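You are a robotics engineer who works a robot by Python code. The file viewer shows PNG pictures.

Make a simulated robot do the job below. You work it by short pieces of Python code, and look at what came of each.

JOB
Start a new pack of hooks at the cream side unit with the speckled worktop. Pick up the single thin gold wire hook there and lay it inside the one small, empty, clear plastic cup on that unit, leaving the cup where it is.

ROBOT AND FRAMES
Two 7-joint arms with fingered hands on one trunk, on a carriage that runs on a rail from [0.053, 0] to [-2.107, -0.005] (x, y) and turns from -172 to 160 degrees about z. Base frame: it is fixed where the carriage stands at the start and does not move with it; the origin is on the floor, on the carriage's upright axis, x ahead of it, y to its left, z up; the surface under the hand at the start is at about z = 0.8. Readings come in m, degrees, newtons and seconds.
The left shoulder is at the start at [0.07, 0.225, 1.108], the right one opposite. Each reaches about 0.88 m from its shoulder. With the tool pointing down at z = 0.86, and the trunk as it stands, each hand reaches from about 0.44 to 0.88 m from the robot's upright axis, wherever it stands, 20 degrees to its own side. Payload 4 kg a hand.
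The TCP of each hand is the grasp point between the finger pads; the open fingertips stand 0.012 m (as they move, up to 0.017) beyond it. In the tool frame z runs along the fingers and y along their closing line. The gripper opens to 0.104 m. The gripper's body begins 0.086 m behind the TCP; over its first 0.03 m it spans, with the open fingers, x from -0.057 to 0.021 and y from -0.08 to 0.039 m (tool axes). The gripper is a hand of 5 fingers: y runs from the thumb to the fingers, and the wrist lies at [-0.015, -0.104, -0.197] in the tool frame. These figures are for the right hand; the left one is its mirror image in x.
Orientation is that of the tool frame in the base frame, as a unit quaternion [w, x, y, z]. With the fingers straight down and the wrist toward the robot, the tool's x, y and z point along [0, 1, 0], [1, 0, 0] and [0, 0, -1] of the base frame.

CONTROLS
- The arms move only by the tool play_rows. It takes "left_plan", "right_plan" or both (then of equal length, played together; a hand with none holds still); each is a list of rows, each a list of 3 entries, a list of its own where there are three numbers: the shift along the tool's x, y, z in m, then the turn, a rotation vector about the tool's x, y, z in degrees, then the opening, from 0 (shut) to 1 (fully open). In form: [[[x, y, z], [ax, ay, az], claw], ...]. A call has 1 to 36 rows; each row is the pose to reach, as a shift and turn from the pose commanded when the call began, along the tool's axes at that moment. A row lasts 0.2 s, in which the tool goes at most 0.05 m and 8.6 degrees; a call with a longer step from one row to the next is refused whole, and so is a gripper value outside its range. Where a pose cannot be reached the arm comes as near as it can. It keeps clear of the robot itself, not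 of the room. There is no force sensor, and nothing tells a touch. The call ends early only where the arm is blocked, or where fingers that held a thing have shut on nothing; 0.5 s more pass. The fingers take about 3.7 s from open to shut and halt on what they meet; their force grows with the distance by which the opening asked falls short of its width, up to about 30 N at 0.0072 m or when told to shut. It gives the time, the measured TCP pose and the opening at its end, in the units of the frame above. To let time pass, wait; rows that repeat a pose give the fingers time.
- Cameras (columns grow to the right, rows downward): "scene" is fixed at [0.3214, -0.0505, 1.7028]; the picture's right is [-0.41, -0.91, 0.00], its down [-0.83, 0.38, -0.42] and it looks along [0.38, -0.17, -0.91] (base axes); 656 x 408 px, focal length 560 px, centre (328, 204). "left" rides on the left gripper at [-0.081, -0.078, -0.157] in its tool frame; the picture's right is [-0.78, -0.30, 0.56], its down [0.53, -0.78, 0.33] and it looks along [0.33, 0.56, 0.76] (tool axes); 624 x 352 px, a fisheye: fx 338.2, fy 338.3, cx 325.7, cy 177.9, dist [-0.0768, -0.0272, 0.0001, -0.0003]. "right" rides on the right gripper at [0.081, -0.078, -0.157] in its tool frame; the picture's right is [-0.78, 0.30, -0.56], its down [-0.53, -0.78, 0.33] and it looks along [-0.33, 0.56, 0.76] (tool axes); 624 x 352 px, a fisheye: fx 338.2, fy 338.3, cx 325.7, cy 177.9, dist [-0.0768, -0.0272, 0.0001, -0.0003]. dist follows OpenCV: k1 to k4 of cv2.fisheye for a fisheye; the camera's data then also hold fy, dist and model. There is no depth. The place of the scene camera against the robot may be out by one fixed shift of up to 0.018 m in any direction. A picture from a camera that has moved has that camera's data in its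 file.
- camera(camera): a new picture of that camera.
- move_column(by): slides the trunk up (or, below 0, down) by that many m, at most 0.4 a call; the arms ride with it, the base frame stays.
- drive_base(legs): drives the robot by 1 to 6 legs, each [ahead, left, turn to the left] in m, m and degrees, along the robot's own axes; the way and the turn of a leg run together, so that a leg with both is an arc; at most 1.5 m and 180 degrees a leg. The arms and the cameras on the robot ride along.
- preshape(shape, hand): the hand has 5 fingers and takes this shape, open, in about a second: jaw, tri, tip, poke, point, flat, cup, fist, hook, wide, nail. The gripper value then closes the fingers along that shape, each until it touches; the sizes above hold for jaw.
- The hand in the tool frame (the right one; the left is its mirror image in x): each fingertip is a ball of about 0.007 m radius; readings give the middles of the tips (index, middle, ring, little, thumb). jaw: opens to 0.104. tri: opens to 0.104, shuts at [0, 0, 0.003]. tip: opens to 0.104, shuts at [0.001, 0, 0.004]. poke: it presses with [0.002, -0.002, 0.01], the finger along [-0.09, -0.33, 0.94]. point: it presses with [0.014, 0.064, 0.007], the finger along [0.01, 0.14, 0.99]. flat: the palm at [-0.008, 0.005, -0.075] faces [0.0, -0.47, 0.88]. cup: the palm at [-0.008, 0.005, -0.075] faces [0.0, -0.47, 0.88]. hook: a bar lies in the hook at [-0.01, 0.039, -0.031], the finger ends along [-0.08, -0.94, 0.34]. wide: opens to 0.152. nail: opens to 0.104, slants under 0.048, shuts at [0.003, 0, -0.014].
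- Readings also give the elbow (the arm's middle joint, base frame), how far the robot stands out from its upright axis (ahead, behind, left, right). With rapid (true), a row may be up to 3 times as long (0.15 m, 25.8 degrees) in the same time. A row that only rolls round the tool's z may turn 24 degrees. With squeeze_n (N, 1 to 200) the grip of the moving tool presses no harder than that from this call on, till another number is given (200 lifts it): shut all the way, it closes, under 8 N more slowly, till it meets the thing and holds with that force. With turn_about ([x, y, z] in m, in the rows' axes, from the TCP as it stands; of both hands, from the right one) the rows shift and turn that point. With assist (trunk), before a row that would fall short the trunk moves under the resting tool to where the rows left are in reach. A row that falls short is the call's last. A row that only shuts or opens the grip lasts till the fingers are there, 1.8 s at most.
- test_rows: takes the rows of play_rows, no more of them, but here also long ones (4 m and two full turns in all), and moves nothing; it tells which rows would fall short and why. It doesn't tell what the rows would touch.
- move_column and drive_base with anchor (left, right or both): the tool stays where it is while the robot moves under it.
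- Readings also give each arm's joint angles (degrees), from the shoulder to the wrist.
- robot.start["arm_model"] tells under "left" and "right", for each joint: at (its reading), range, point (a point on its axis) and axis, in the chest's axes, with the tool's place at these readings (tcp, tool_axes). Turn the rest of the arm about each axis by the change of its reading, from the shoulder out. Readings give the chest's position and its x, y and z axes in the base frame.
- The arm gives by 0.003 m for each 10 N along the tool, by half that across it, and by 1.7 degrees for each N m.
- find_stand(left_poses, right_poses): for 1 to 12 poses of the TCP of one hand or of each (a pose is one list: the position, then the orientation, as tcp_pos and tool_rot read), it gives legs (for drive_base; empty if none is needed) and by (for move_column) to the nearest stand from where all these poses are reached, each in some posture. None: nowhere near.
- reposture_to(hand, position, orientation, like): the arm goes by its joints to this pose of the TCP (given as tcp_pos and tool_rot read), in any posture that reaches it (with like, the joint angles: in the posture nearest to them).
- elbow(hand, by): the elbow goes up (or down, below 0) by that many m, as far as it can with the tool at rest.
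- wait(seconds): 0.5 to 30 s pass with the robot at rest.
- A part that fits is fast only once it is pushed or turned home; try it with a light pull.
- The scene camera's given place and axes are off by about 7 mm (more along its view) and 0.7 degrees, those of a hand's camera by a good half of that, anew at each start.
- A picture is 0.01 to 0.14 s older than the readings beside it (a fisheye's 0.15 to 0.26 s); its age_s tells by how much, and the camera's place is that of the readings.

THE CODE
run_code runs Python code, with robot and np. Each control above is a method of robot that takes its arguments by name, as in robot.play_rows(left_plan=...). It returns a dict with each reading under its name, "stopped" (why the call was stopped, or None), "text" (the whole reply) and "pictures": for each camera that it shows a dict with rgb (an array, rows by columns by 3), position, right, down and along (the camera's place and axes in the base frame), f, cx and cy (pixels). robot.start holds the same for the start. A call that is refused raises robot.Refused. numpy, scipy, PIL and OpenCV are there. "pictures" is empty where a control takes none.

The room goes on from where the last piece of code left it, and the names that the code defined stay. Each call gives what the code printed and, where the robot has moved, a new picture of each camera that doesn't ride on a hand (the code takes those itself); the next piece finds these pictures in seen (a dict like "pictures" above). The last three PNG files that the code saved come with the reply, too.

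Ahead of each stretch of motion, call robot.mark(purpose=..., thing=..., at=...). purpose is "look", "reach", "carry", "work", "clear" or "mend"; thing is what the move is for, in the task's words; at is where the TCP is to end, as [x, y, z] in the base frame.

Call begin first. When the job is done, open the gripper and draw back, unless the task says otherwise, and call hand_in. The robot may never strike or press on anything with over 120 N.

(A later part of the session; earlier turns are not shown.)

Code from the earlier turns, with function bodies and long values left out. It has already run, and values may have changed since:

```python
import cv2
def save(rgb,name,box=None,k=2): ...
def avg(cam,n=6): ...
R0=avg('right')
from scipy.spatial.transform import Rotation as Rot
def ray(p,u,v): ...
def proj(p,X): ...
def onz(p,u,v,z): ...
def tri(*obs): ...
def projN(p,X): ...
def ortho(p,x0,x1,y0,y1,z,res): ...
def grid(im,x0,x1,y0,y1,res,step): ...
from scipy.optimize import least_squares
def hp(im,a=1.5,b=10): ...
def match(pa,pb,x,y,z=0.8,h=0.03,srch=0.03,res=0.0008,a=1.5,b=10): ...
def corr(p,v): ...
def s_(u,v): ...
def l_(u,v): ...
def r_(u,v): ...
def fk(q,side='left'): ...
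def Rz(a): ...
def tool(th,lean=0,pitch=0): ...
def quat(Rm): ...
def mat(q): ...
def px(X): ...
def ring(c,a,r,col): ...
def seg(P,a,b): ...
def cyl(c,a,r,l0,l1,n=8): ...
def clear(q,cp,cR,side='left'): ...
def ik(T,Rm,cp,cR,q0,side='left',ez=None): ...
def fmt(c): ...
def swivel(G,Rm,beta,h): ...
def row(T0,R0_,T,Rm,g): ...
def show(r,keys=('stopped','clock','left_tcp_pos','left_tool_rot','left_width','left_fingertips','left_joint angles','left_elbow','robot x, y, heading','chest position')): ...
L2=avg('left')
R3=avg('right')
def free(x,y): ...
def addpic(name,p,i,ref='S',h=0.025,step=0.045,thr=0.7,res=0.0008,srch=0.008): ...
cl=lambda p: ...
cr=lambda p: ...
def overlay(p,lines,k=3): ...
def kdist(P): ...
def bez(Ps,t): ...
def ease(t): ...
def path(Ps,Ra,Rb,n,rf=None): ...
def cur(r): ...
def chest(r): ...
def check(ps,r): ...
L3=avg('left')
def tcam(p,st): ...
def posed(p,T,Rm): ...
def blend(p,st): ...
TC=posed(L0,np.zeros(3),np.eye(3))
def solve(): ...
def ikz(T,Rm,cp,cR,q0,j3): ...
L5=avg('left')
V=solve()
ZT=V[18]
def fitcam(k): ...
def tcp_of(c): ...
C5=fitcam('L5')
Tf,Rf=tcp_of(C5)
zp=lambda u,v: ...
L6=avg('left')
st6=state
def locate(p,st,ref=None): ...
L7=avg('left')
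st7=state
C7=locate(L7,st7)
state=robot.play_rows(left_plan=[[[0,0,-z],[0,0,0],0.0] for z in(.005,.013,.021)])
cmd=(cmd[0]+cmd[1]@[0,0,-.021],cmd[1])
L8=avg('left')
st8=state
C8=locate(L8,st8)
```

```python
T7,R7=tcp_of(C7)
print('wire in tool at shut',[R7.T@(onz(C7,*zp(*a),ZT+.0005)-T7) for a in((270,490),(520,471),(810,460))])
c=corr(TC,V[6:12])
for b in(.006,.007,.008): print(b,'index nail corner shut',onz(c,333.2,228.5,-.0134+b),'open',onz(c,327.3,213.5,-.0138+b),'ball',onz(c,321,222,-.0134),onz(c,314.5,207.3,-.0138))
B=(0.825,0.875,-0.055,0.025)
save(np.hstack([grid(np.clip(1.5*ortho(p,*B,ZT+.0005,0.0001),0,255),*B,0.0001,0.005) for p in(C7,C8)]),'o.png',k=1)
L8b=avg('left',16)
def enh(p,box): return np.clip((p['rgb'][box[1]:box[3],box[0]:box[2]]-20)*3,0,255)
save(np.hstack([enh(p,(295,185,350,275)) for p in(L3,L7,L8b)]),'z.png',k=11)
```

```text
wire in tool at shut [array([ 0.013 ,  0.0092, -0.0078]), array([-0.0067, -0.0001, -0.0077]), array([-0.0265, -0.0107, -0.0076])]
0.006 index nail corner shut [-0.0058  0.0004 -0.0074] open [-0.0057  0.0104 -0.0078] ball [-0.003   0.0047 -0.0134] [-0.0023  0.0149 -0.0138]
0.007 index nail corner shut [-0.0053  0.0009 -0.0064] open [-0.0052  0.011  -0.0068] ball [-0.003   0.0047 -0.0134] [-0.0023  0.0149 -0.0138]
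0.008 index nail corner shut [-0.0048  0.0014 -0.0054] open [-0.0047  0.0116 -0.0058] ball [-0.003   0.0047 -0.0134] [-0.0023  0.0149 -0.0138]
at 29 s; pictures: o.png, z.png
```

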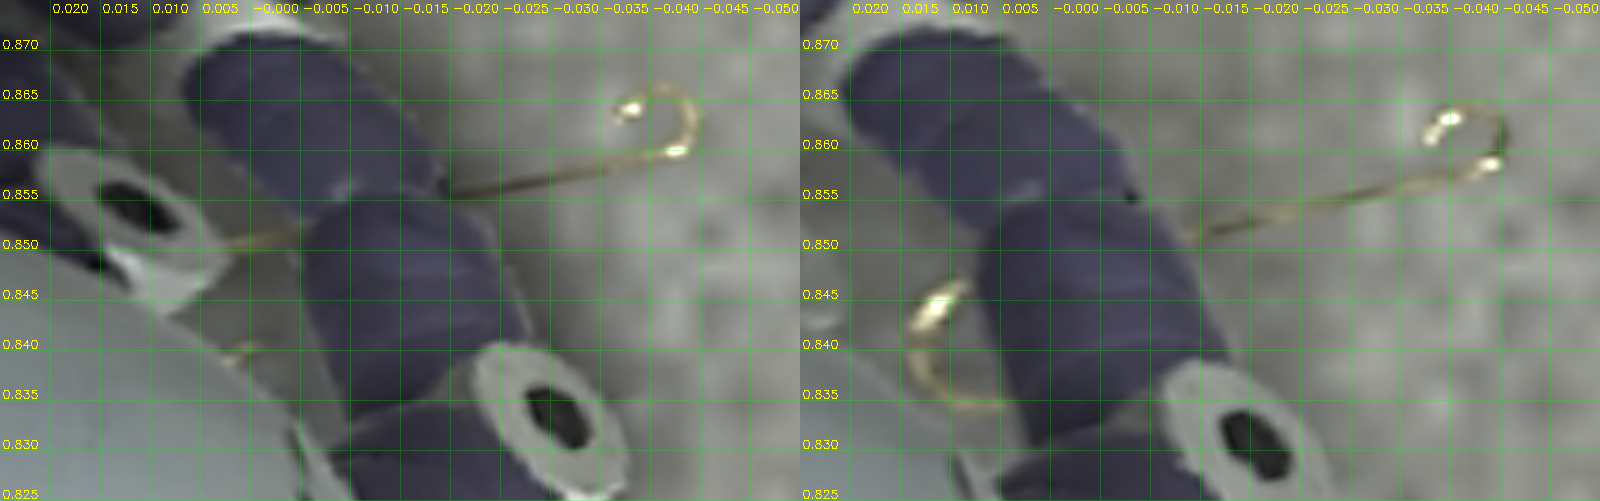

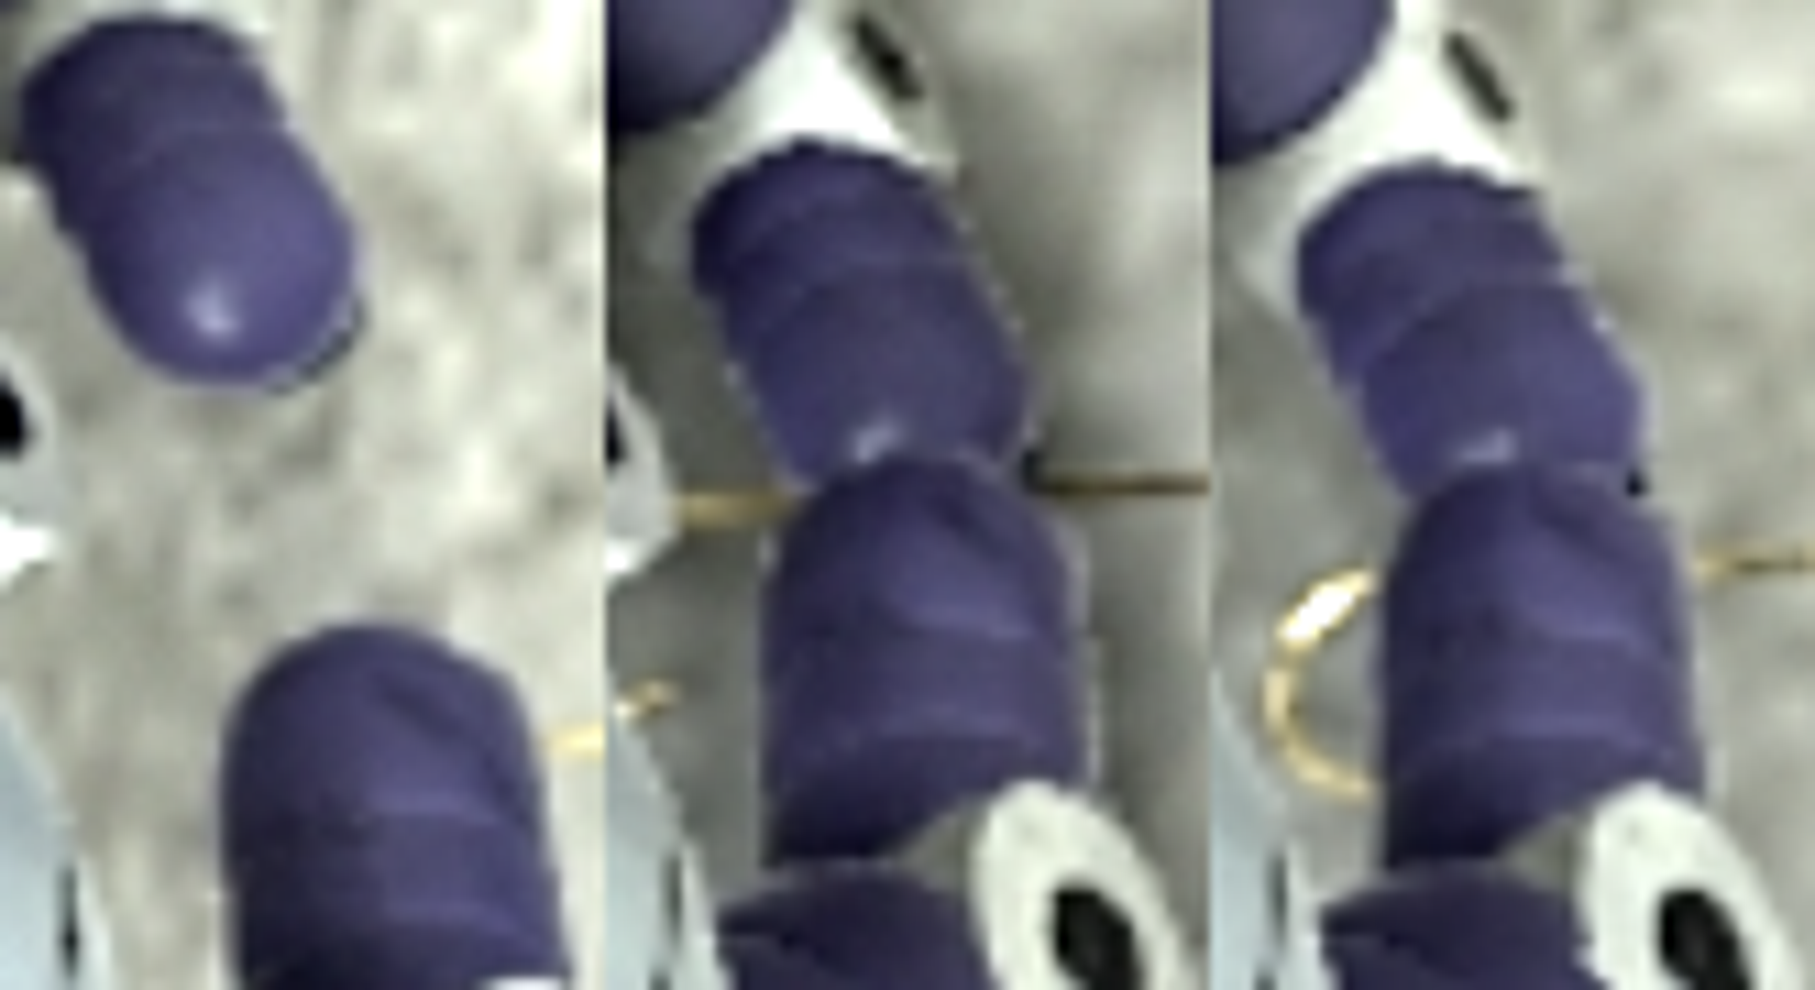

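```python
C8=locate(L8b,st8)
B=(0.825,0.875,-0.055,0.025)
save(grid(np.clip(1.5*ortho(C8,*B,ZT+.0005,0.00007),0,255),*B,0.00007,0.005),'o.png',k=1)
for th in(50,55,60,65):
    Rm=tool(th);T=np.array([.8405,.0065,.788])-Rm@[-.003,-.0007,0]
    q,e=ik(T,Rm,*chest(state),np.array(state['left_joint angles']));print(th,T,q.round(),round(e,1),fmt(clear(q,*chest(state))))
```

```text
n 39 rms 0.43 tcp [ 0.8495 -0.0163  0.8089] rel [ 0.0003  0.0002 -0.0135] turn [-0.0936 -0.3812 -0.1437]
50 [0.8387 0.009  0.788 ] [ 52.  45. -97.  39.  56. -59. 120.] 0.0 {'wrist': 0.018, 'fore': 0.006, 'flange': 0.013, 'palm': 0.01, 'cam': 0.126, 'elbow': array([0.569, 0.084, 1.197])}
55 [0.8384 0.0088 0.788 ] [ 52.  43. -95.  35.  58. -61. 120.] 0.0 {'wrist': 0.028, 'fore': 0.011, 'flange': 0.02, 'palm': 0.017, 'cam': 0.133, 'elbow': array([0.565, 0.072, 1.192])}
60 [0.8383 0.0086 0.788 ] [ 52.  40. -94.  29.  60. -63. 120.] 0.0 {'wrist': 0.037, 'fore': 0.017, 'flange': 0.026, 'palm': 0.016, 'cam': 0.14, 'elbow': array([0.56 , 0.057, 1.185])}
65 [0.8381 0.0084 0.788 ] [ 51.  36. -92.  22.  61. -64. 119.] 0.0 {'wrist': 0.047, 'fore': 0.023, 'flange': 0.032, 'palm': 0.013, 'cam': 0.146, 'elbow': array([0.552, 0.038, 1.178])}
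at 29 s; pictures: o.png
```

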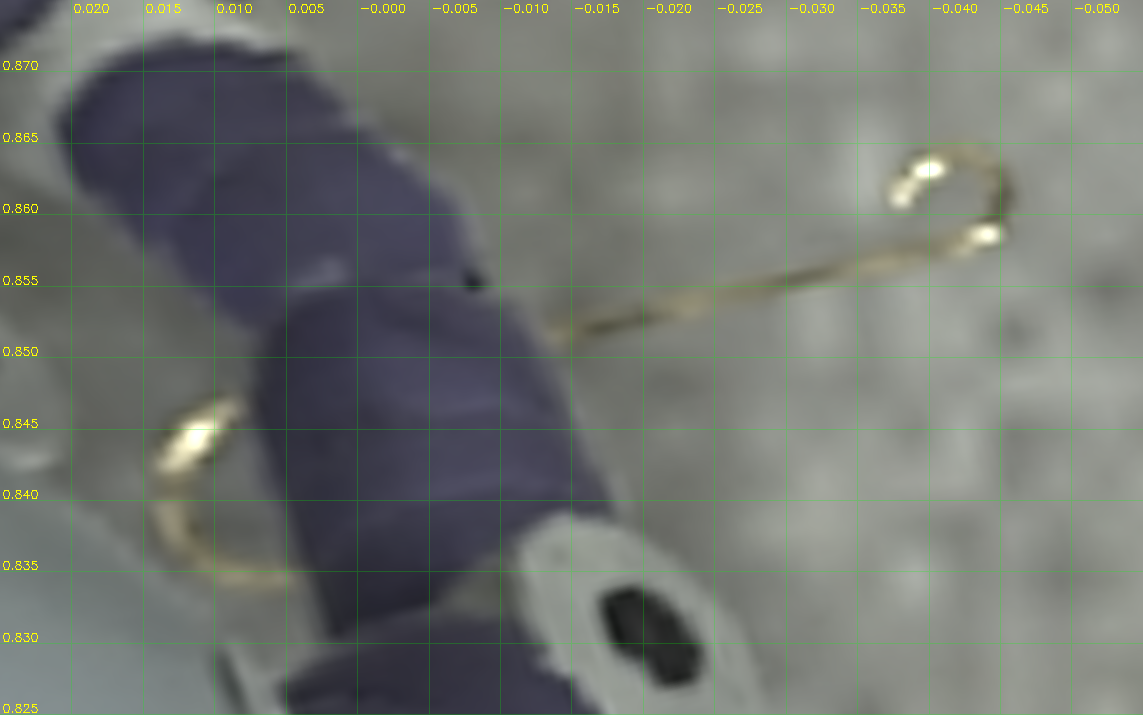

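```python
RG2=tool(58);G2=np.array([.8408,.0062,.7958])-RG2@[-.0028,-.0003,0]
Tc=Tf+[0,0,.015]
robot.mark(purpose='mend',thing='thin gold wire hook',at=[float(G2[0]),float(G2[1]),0.79])
ps=path([Tc,G2+[0,0,.017],G2],cmd[1],RG2,7,lambda t:ease(min(1,t/.8)))
state=robot.play_rows(left_plan=[row(Tc,cmd[1],T,Rm,.23) for T,Rm in ps]);show(state);cmd=(G2.copy(),RG2.copy());print(G2)
print(fmt(clear(state['left_joint angles'],*chest(state))))
L9=avg('left');st9=state;save(L9['rgb'],'l.png');save(np.clip(L9['rgb']*1.6,0,255),'z.png',(270,170,410,290),8)
C9=locate(L9,st9)
def toolview(c,z,name,B=(-.025,.025,-.05,.02)):
    T,Rm=tcp_of(c);q=corr(TC,V[6:12]);q['rgb']=c['rgb'];F=np.array([[0,1,0],[1,0,0],[0,0,-1.]])
    for k in('position','right','down','along'): q[k]=F@q[k]
    save(grid(np.clip(1.5*ortho(q,*B,z-T[2],0.00007),0,255),*B,0.00007,0.005),name,k=1)
toolview(C9,ZT+.0005,'o.png')
```

```text
stopped None
clock 30.6
left_tcp_pos [0.839, 0.0084, 0.7948]
left_tool_rot [0.001, 0.275, 0.961, -0.002]
left_width 0.0234
left_fingertips [[-0.0019, 0.0193, -0.0136], [0.0076, -0.0046, -0.0468], [0.0246, -0.0069, -0.0548], [0.0355, -0.0077, -0.062], [-0.002, -0.0201, -0.0151]]
left_joint angles [52.1, 43.2, -93.9, 35.5, 57.7, -63.4, 121.9]
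left_elbow [0.5675, 0.0709, 1.1949]
robot x, y, heading [0.0503, 0.0029, -50.2]
chest position [0.0497, 0.0004, 1.3563]
[0.8386 0.0079 0.7958]
{'wrist': 0.032, 'fore': 0.018, 'flange': 0.022, 'palm': 0.017, 'cam': 0.136, 'elbow': array([0.566, 0.073, 1.195])}
n 39 rms 0.07 tcp [0.8398 0.0091 0.7948] rel [0.0262 0.0085 0.0007] turn [  0.0153  -0.4542 -19.4159]
at 31 s; pictures: scene, l.png, z.png, o.png
```

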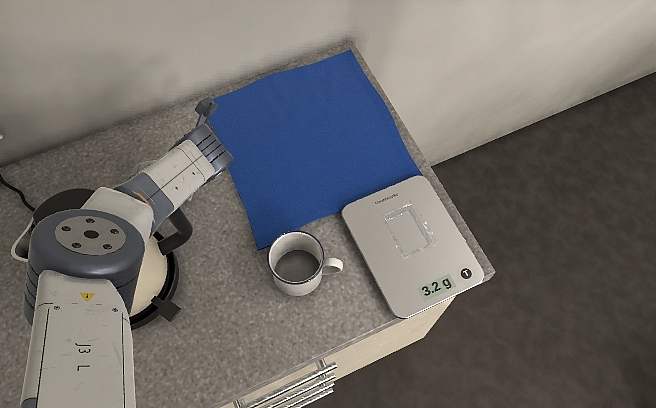

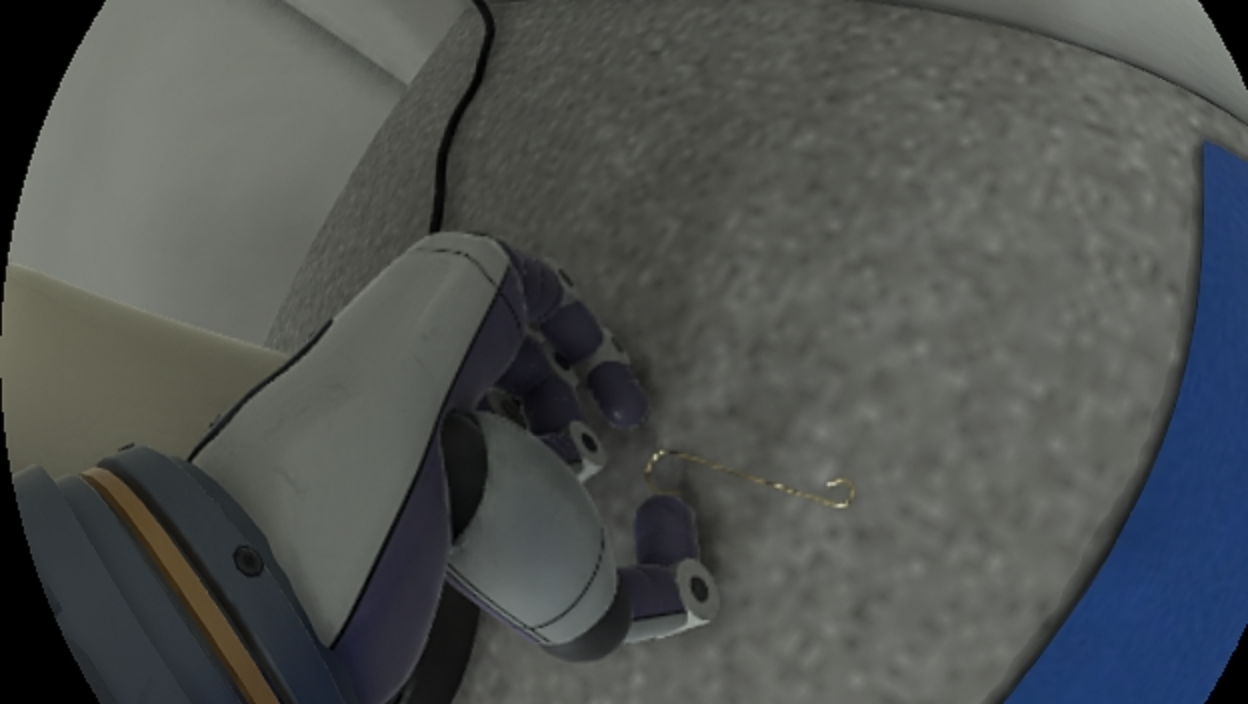

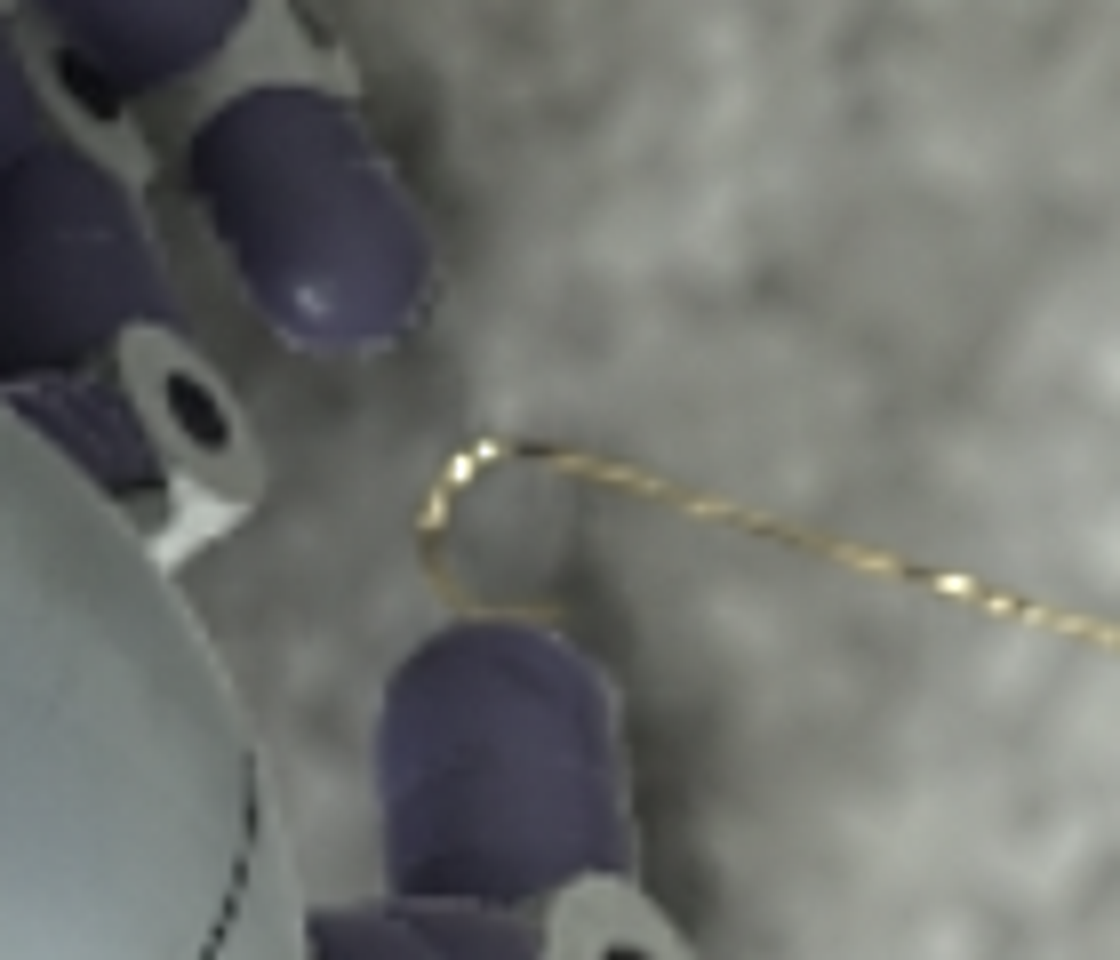

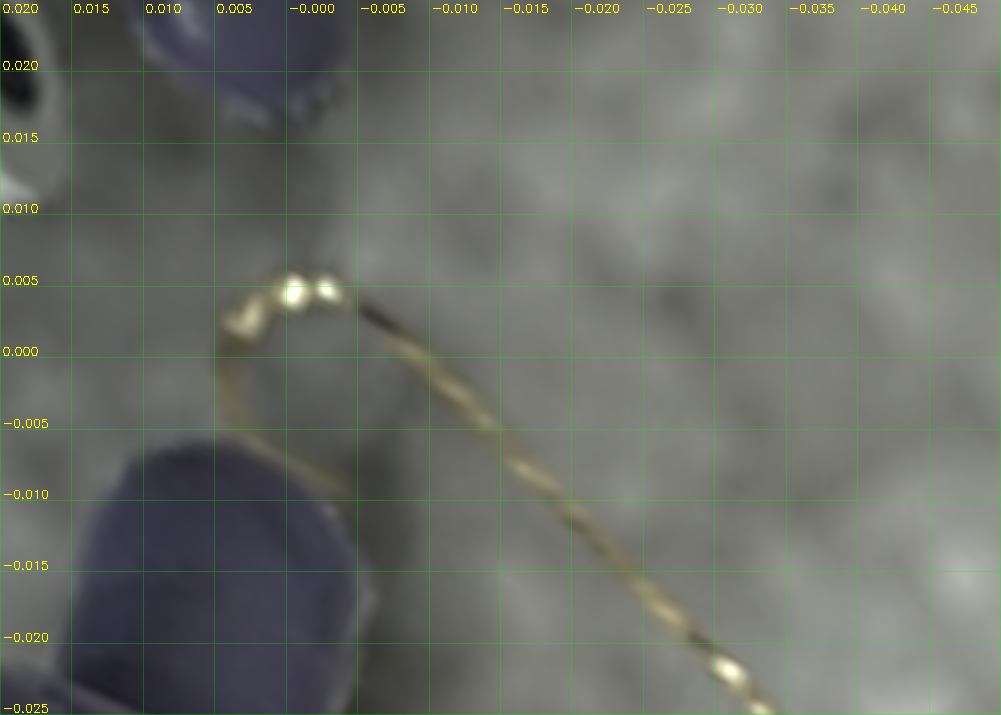

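```python
d=[0,-.003,.0057]
state=robot.play_rows(left_plan=[[[0,-.002,.0015],[0,0,0],.23],[[0,-.003,.004],[0,0,0],.23],[d,[0,0,0],.23],[d,[0,0,0],0.0]],squeeze_n=5);show(state);cmd=(cmd[0]+cmd[1]@d,cmd[1])
L10=avg('left');st10=state;save(np.clip(L10['rgb']*1.6,0,255),'z.png',(270,170,440,290),8)
C10=locate(L10,st10);toolview(C10,ZT+.0005,'o.png')
```

```text
stopped None
clock 33.6
left_tcp_pos [0.8381, 0.0059, 0.792]
left_tool_rot [0.003, 0.274, 0.962, -0.002]
left_width 0.0022
left_fingertips [[-0.0049, 0.0011, -0.0159], [0.0081, -0.0038, -0.0532], [0.0251, -0.0068, -0.0608], [0.0361, -0.007, -0.0672], [-0.0036, -0.012, -0.0166]]
left_joint angles [51.8, 42.1, -93.7, 34.0, 57.7, -62.9, 121.7]
left_elbow [0.5645, 0.0691, 1.1902]
robot x, y, heading [0.0503, 0.0029, -50.2]
chest position [0.0496, -0.0002, 1.3564]
n 40 rms 0.1 tcp [0.8385 0.006  0.7911] rel [0.0245 0.0056 0.0043] turn [ -0.102   -0.5766 -19.4002]
at 34 s; pictures: scene, z.png, o.png
```

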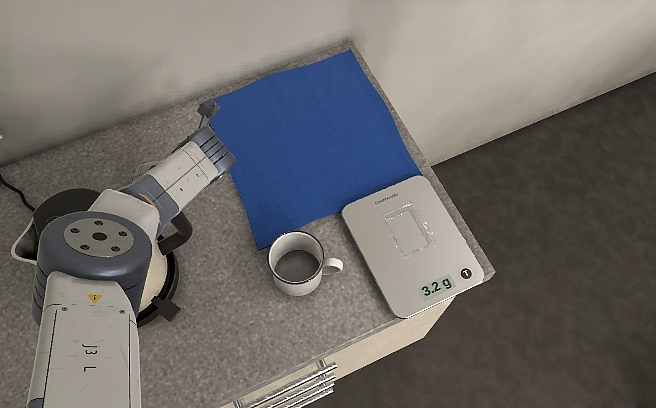

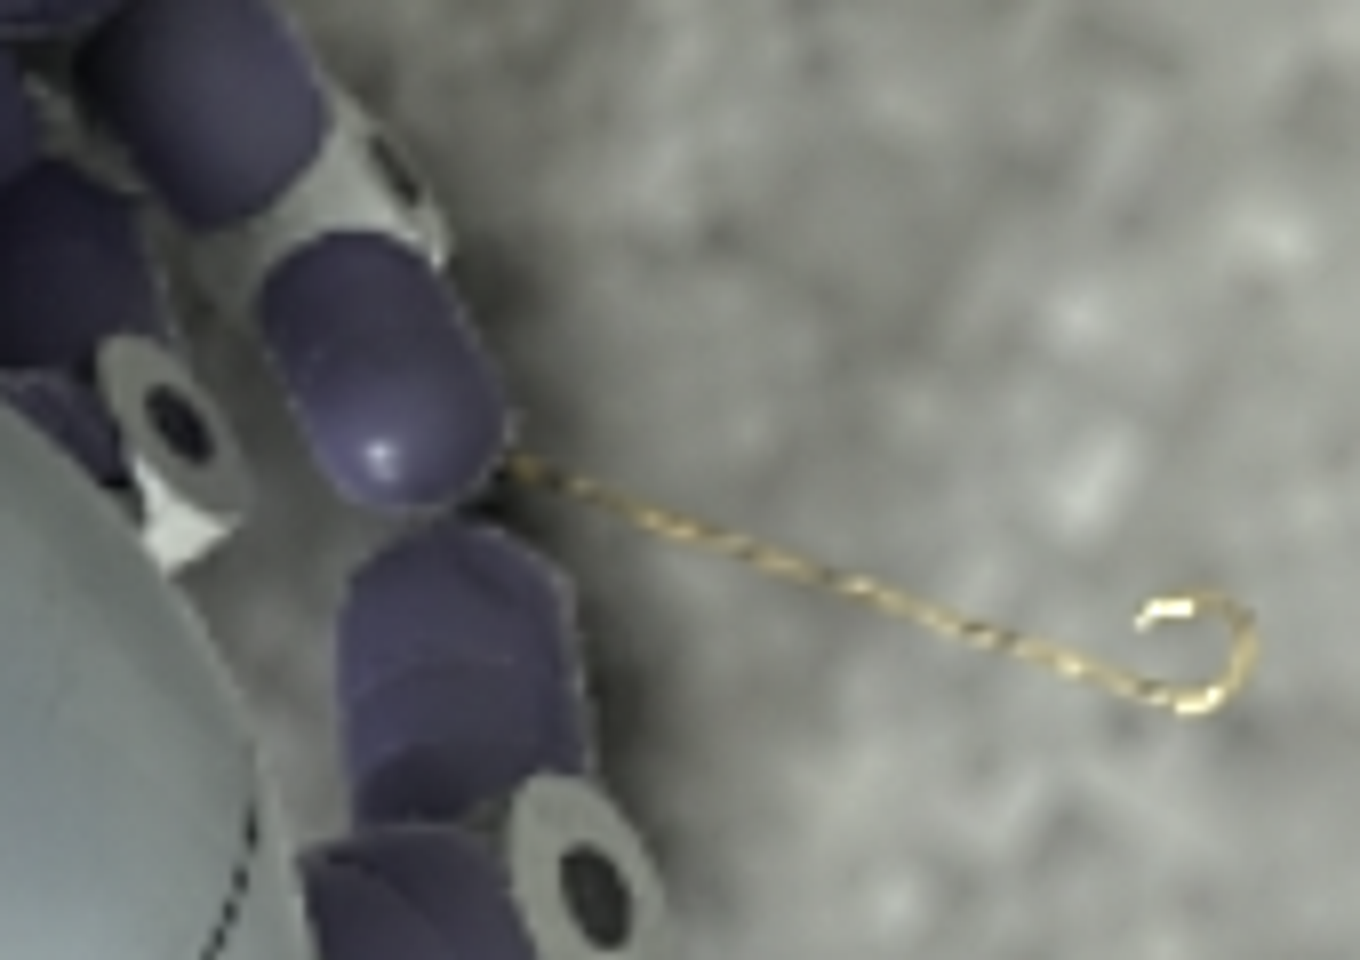

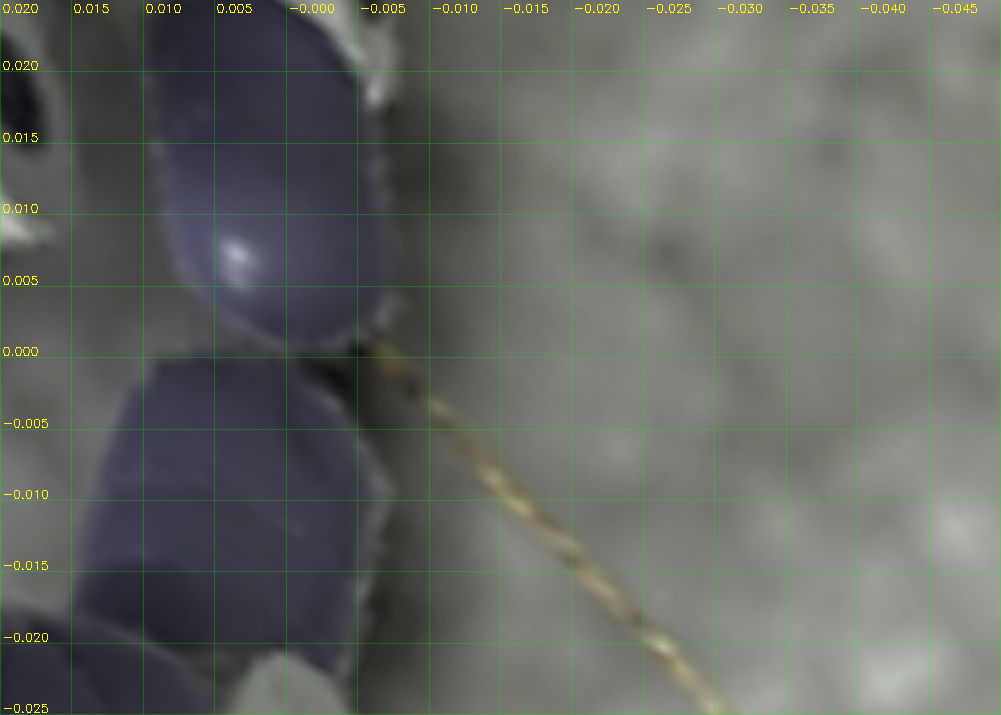

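```python
robot.mark(purpose='carry',thing='thin gold wire hook',at=[0.61,-0.335,0.83])
state=robot.play_rows(left_plan=[[[0,0,-z],[0,0,0],0.0] for z in(.003,.008,.015)]);show(state);cmd=(cmd[0]+cmd[1]@[0,0,-.015],cmd[1])
L11=avg('left');st11=state;save(np.clip(L11['rgb']*1.6,0,255),'z.png',(270,170,440,290),8)
C11=locate(L11,st11);toolview(C11,ZT+.0005,'o.png',B=(-.05,.02,-.055,.015))
```

```text
stopped None
clock 34.6
left_tcp_pos [0.8368, 0.0055, 0.8043]
left_tool_rot [0.002, 0.275, 0.961, -0.001]
left_width 0.0
left_fingertips [[-0.0051, 0.0026, -0.015], [0.0084, -0.0027, -0.0572], [0.025, -0.0055, -0.0638], [0.0367, -0.0062, -0.069], [-0.0023, -0.0089, -0.0163]]
left_joint angles [54.3, 45.0, -97.5, 39.6, 59.1, -64.3, 124.1]
left_elbow [0.573, 0.0765, 1.2051]
robot x, y, heading [0.0503, 0.0029, -50.2]
chest position [0.0508, -0.0002, 1.3571]
n 40 rms 0.07 tcp [0.8374 0.0057 0.8001] rel [ 0.025   0.0045 -0.0047] turn [ -0.0252  -0.5356 -19.2752]
at 35 s; pictures: scene, z.png, o.png
```

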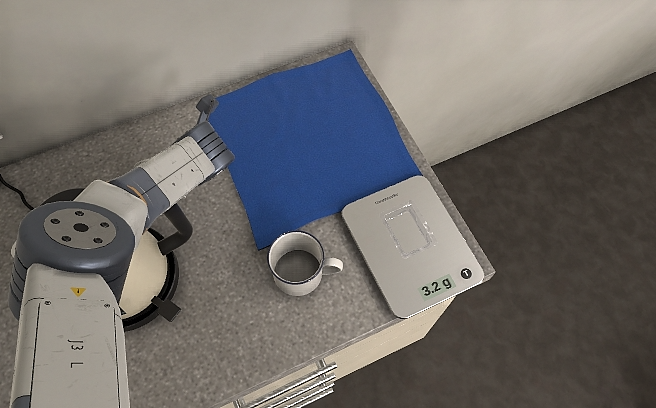

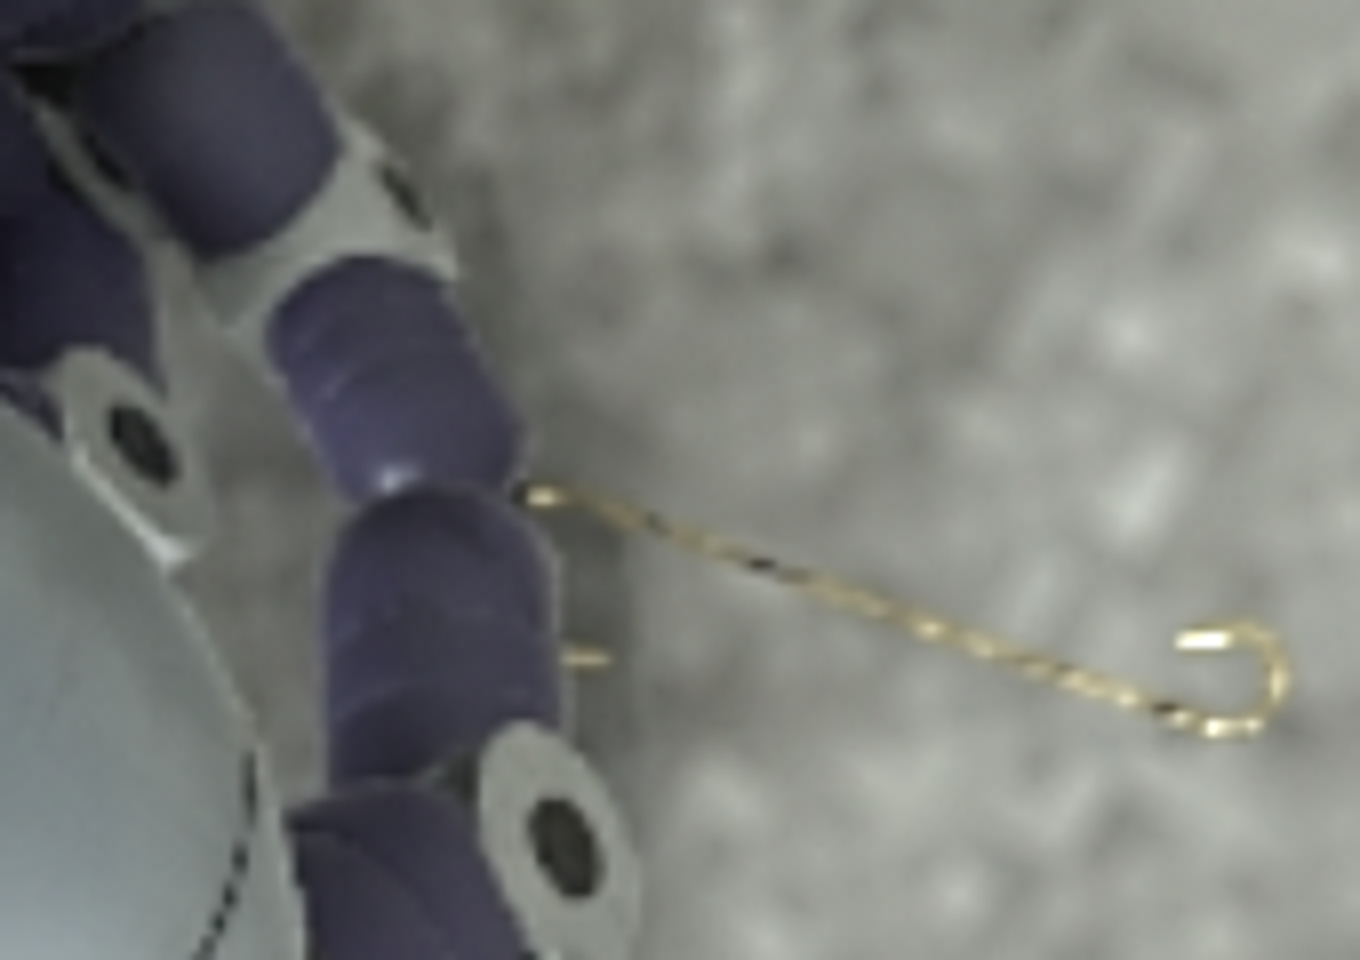

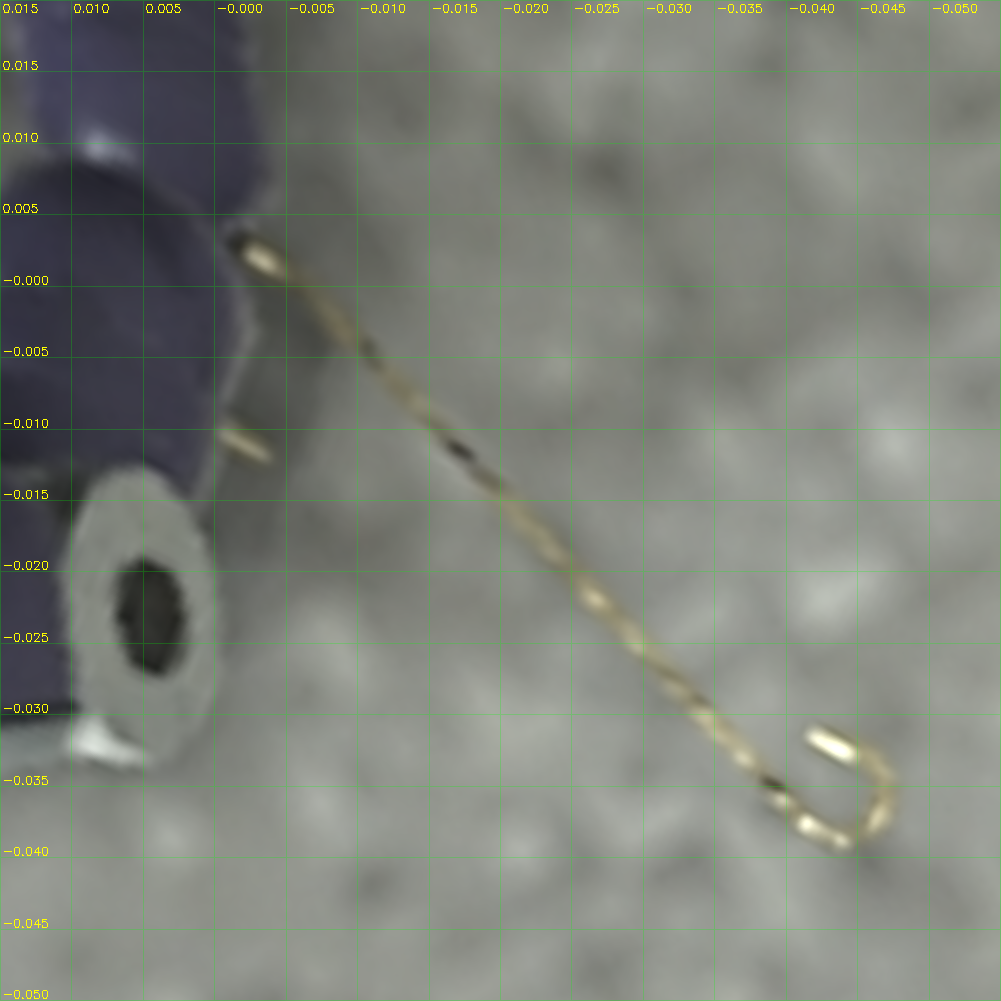

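```python
def enh(p,box,g=2.2): return np.clip((p['rgb'][box[1]:box[3],box[0]:box[2]]-15)*g,0,255)
save(np.hstack([enh(p,(300,215,370,325)) for p in(L8b,L10,L9)]),'z.png',k=9)
save(np.hstack([enh(p,(265,130,345,240)) for p in(L8b,L10,L3)]),'z2.png',k=8)
save(np.hstack([enh(L2,(335,290,395,352),1.6),enh(R0,(262,290,322,352),1.8)[:,::-1],enh(R3,(262,290,322,352),1.6)[:,::-1]]),'z3.png',k=11)
```

```text
at 35 s; pictures: z.png, z2.png, z3.png
```

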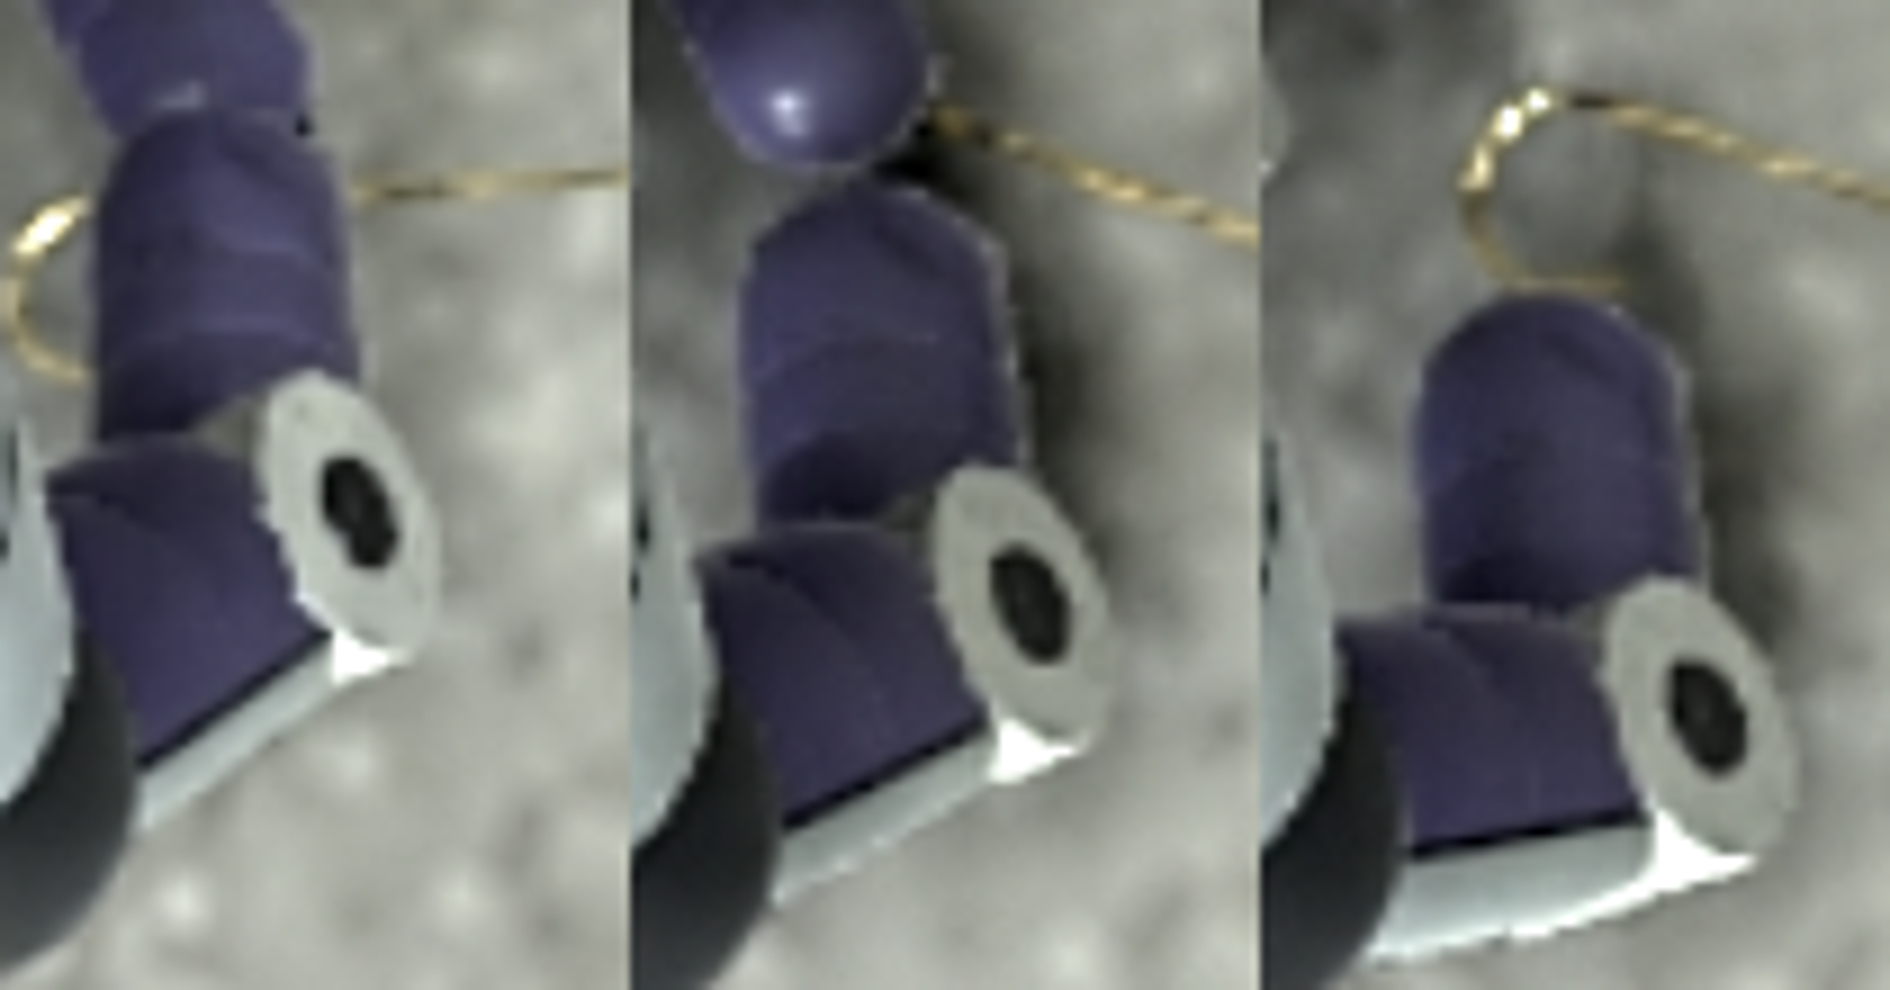

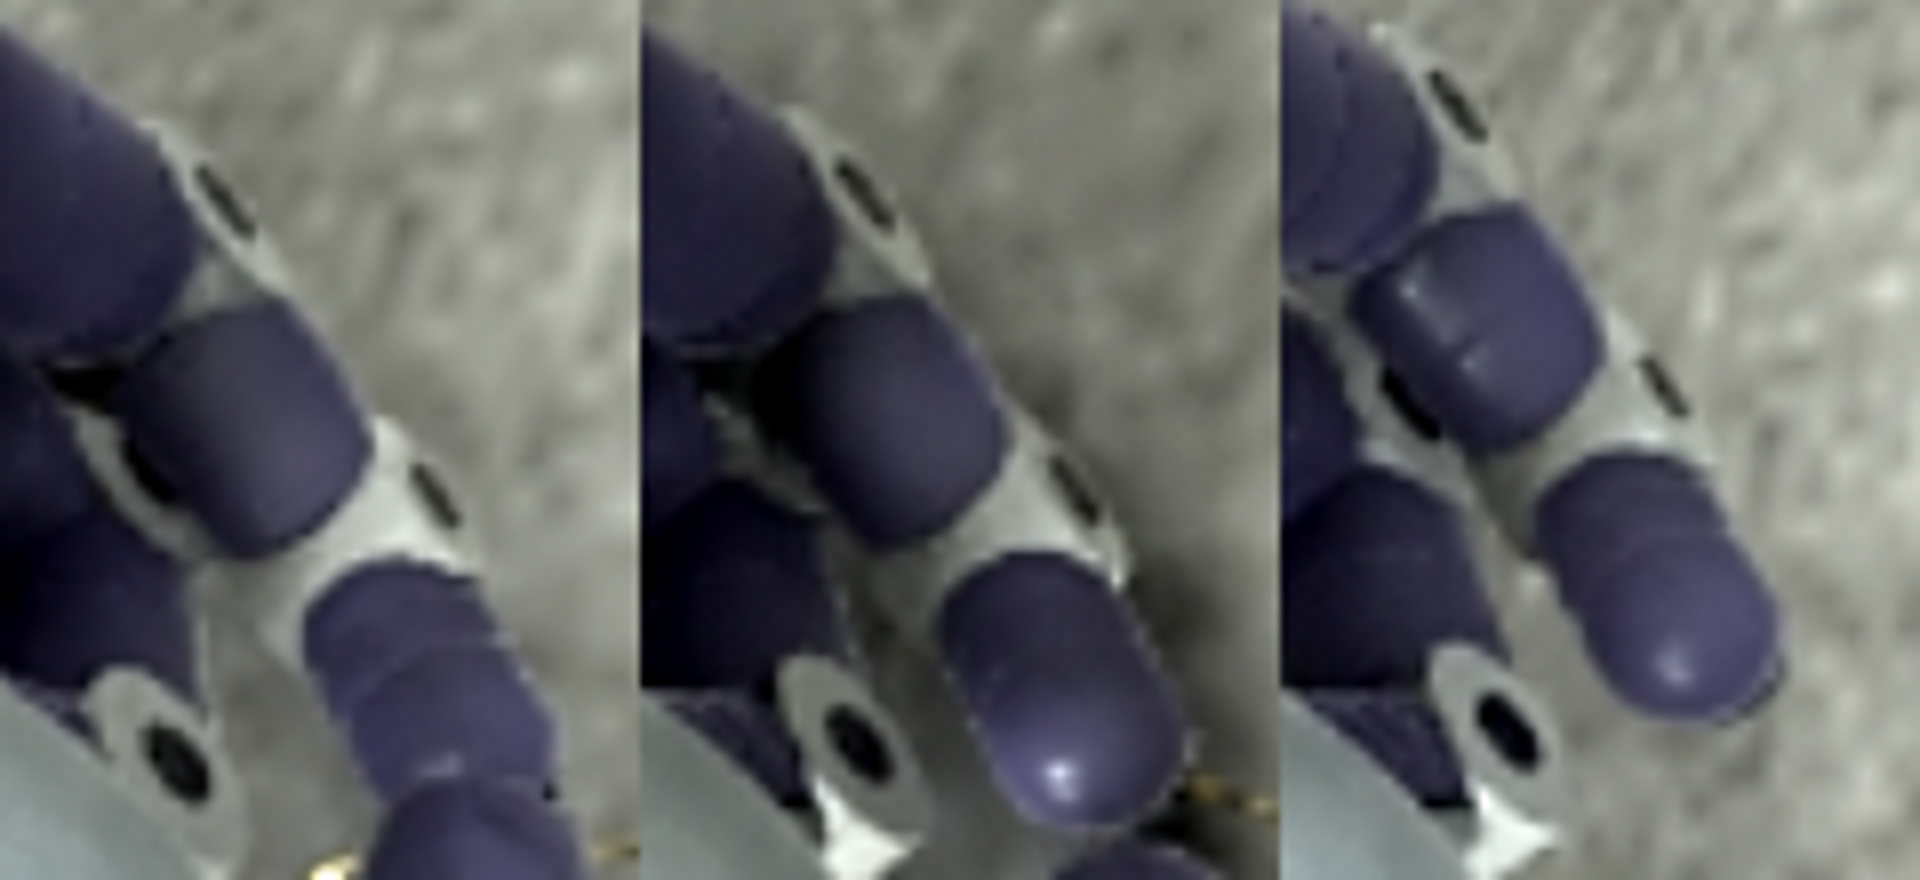

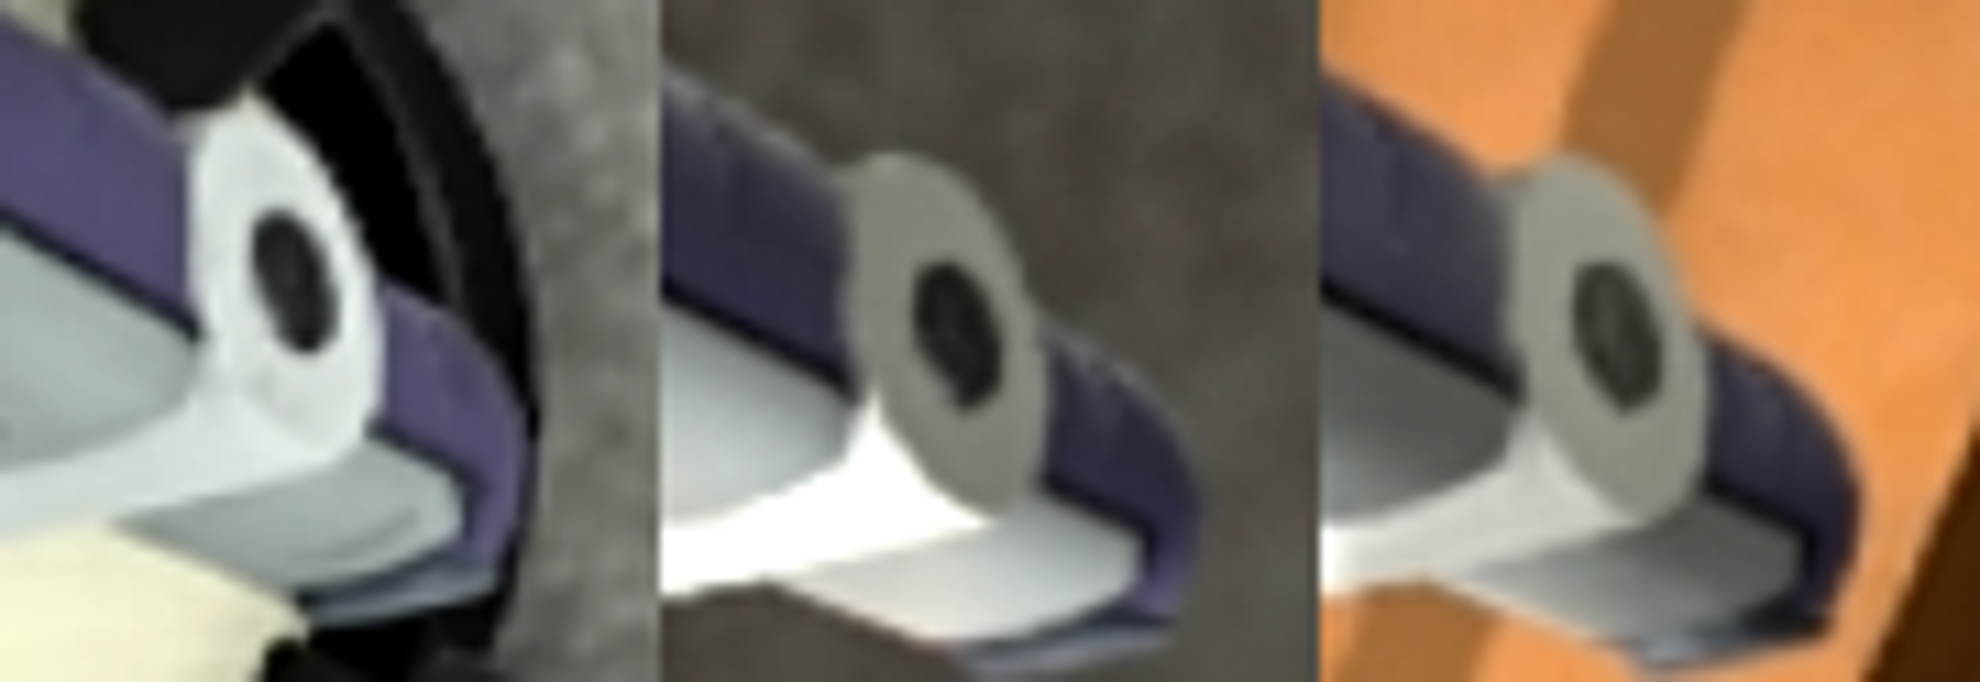

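```python
def shift(pa,pb,box,s=4,k=8):
    f=lambda p,b:cv2.resize(p['rgb'][b[1]:b[3],b[0]:b[2]].astype(np.float32),None,fx=k,fy=k,interpolation=cv2.INTER_CUBIC)
    m=cv2.matchTemplate(f(pb,(box[0]-s,box[1]-s,box[2]+s,box[3]+s)),f(pa,box),cv2.TM_CCOEFF_NORMED);_,mx,_,(c_,r_)=cv2.minMaxLoc(m);return round(mx,3),c_/k-s,r_/k-s
print('L5>L6 thumb tip',shift(L5,L6,(313,240,348,265)),'thumb joint',shift(L5,L6,(338,276,358,300)),'index tip',shift(L5,L6,(299,195,328,220)),'index joint',shift(L5,L6,(303,167,318,183)),'mid',shift(L5,L6,(286,212,302,230)))
print('L8>L7 thumb tip',shift(L8,L7,(312,224,336,256)),'thumb joint',shift(L8,L7,(330,260,350,284)),'index tip',shift(L8,L7,(300,203,336,224)),'index joint',shift(L8,L7,(311,183,326,199)))
save(np.hstack([np.clip(128+4*(a['rgb']-b['rgb']),0,255)[150:330,260:380] for a,b in((L6,L5),(L7,L8))]),'z.png',k=6)
```

```text
L5>L6 thumb tip (0.959, -0.25, 0.125) thumb joint (0.995, 0.0, 0.0) index tip (0.955, -0.25, 0.125) index joint (0.966, 0.0, 0.25) mid (0.997, 0.0, 0.0)
L8>L7 thumb tip (0.782, -0.625, -0.75) thumb joint (0.97, -0.125, -0.25) index tip (0.86, -0.25, -2.375) index joint (0.935, 0.75, -1.625)
at 35 s; pictures: z.png
```

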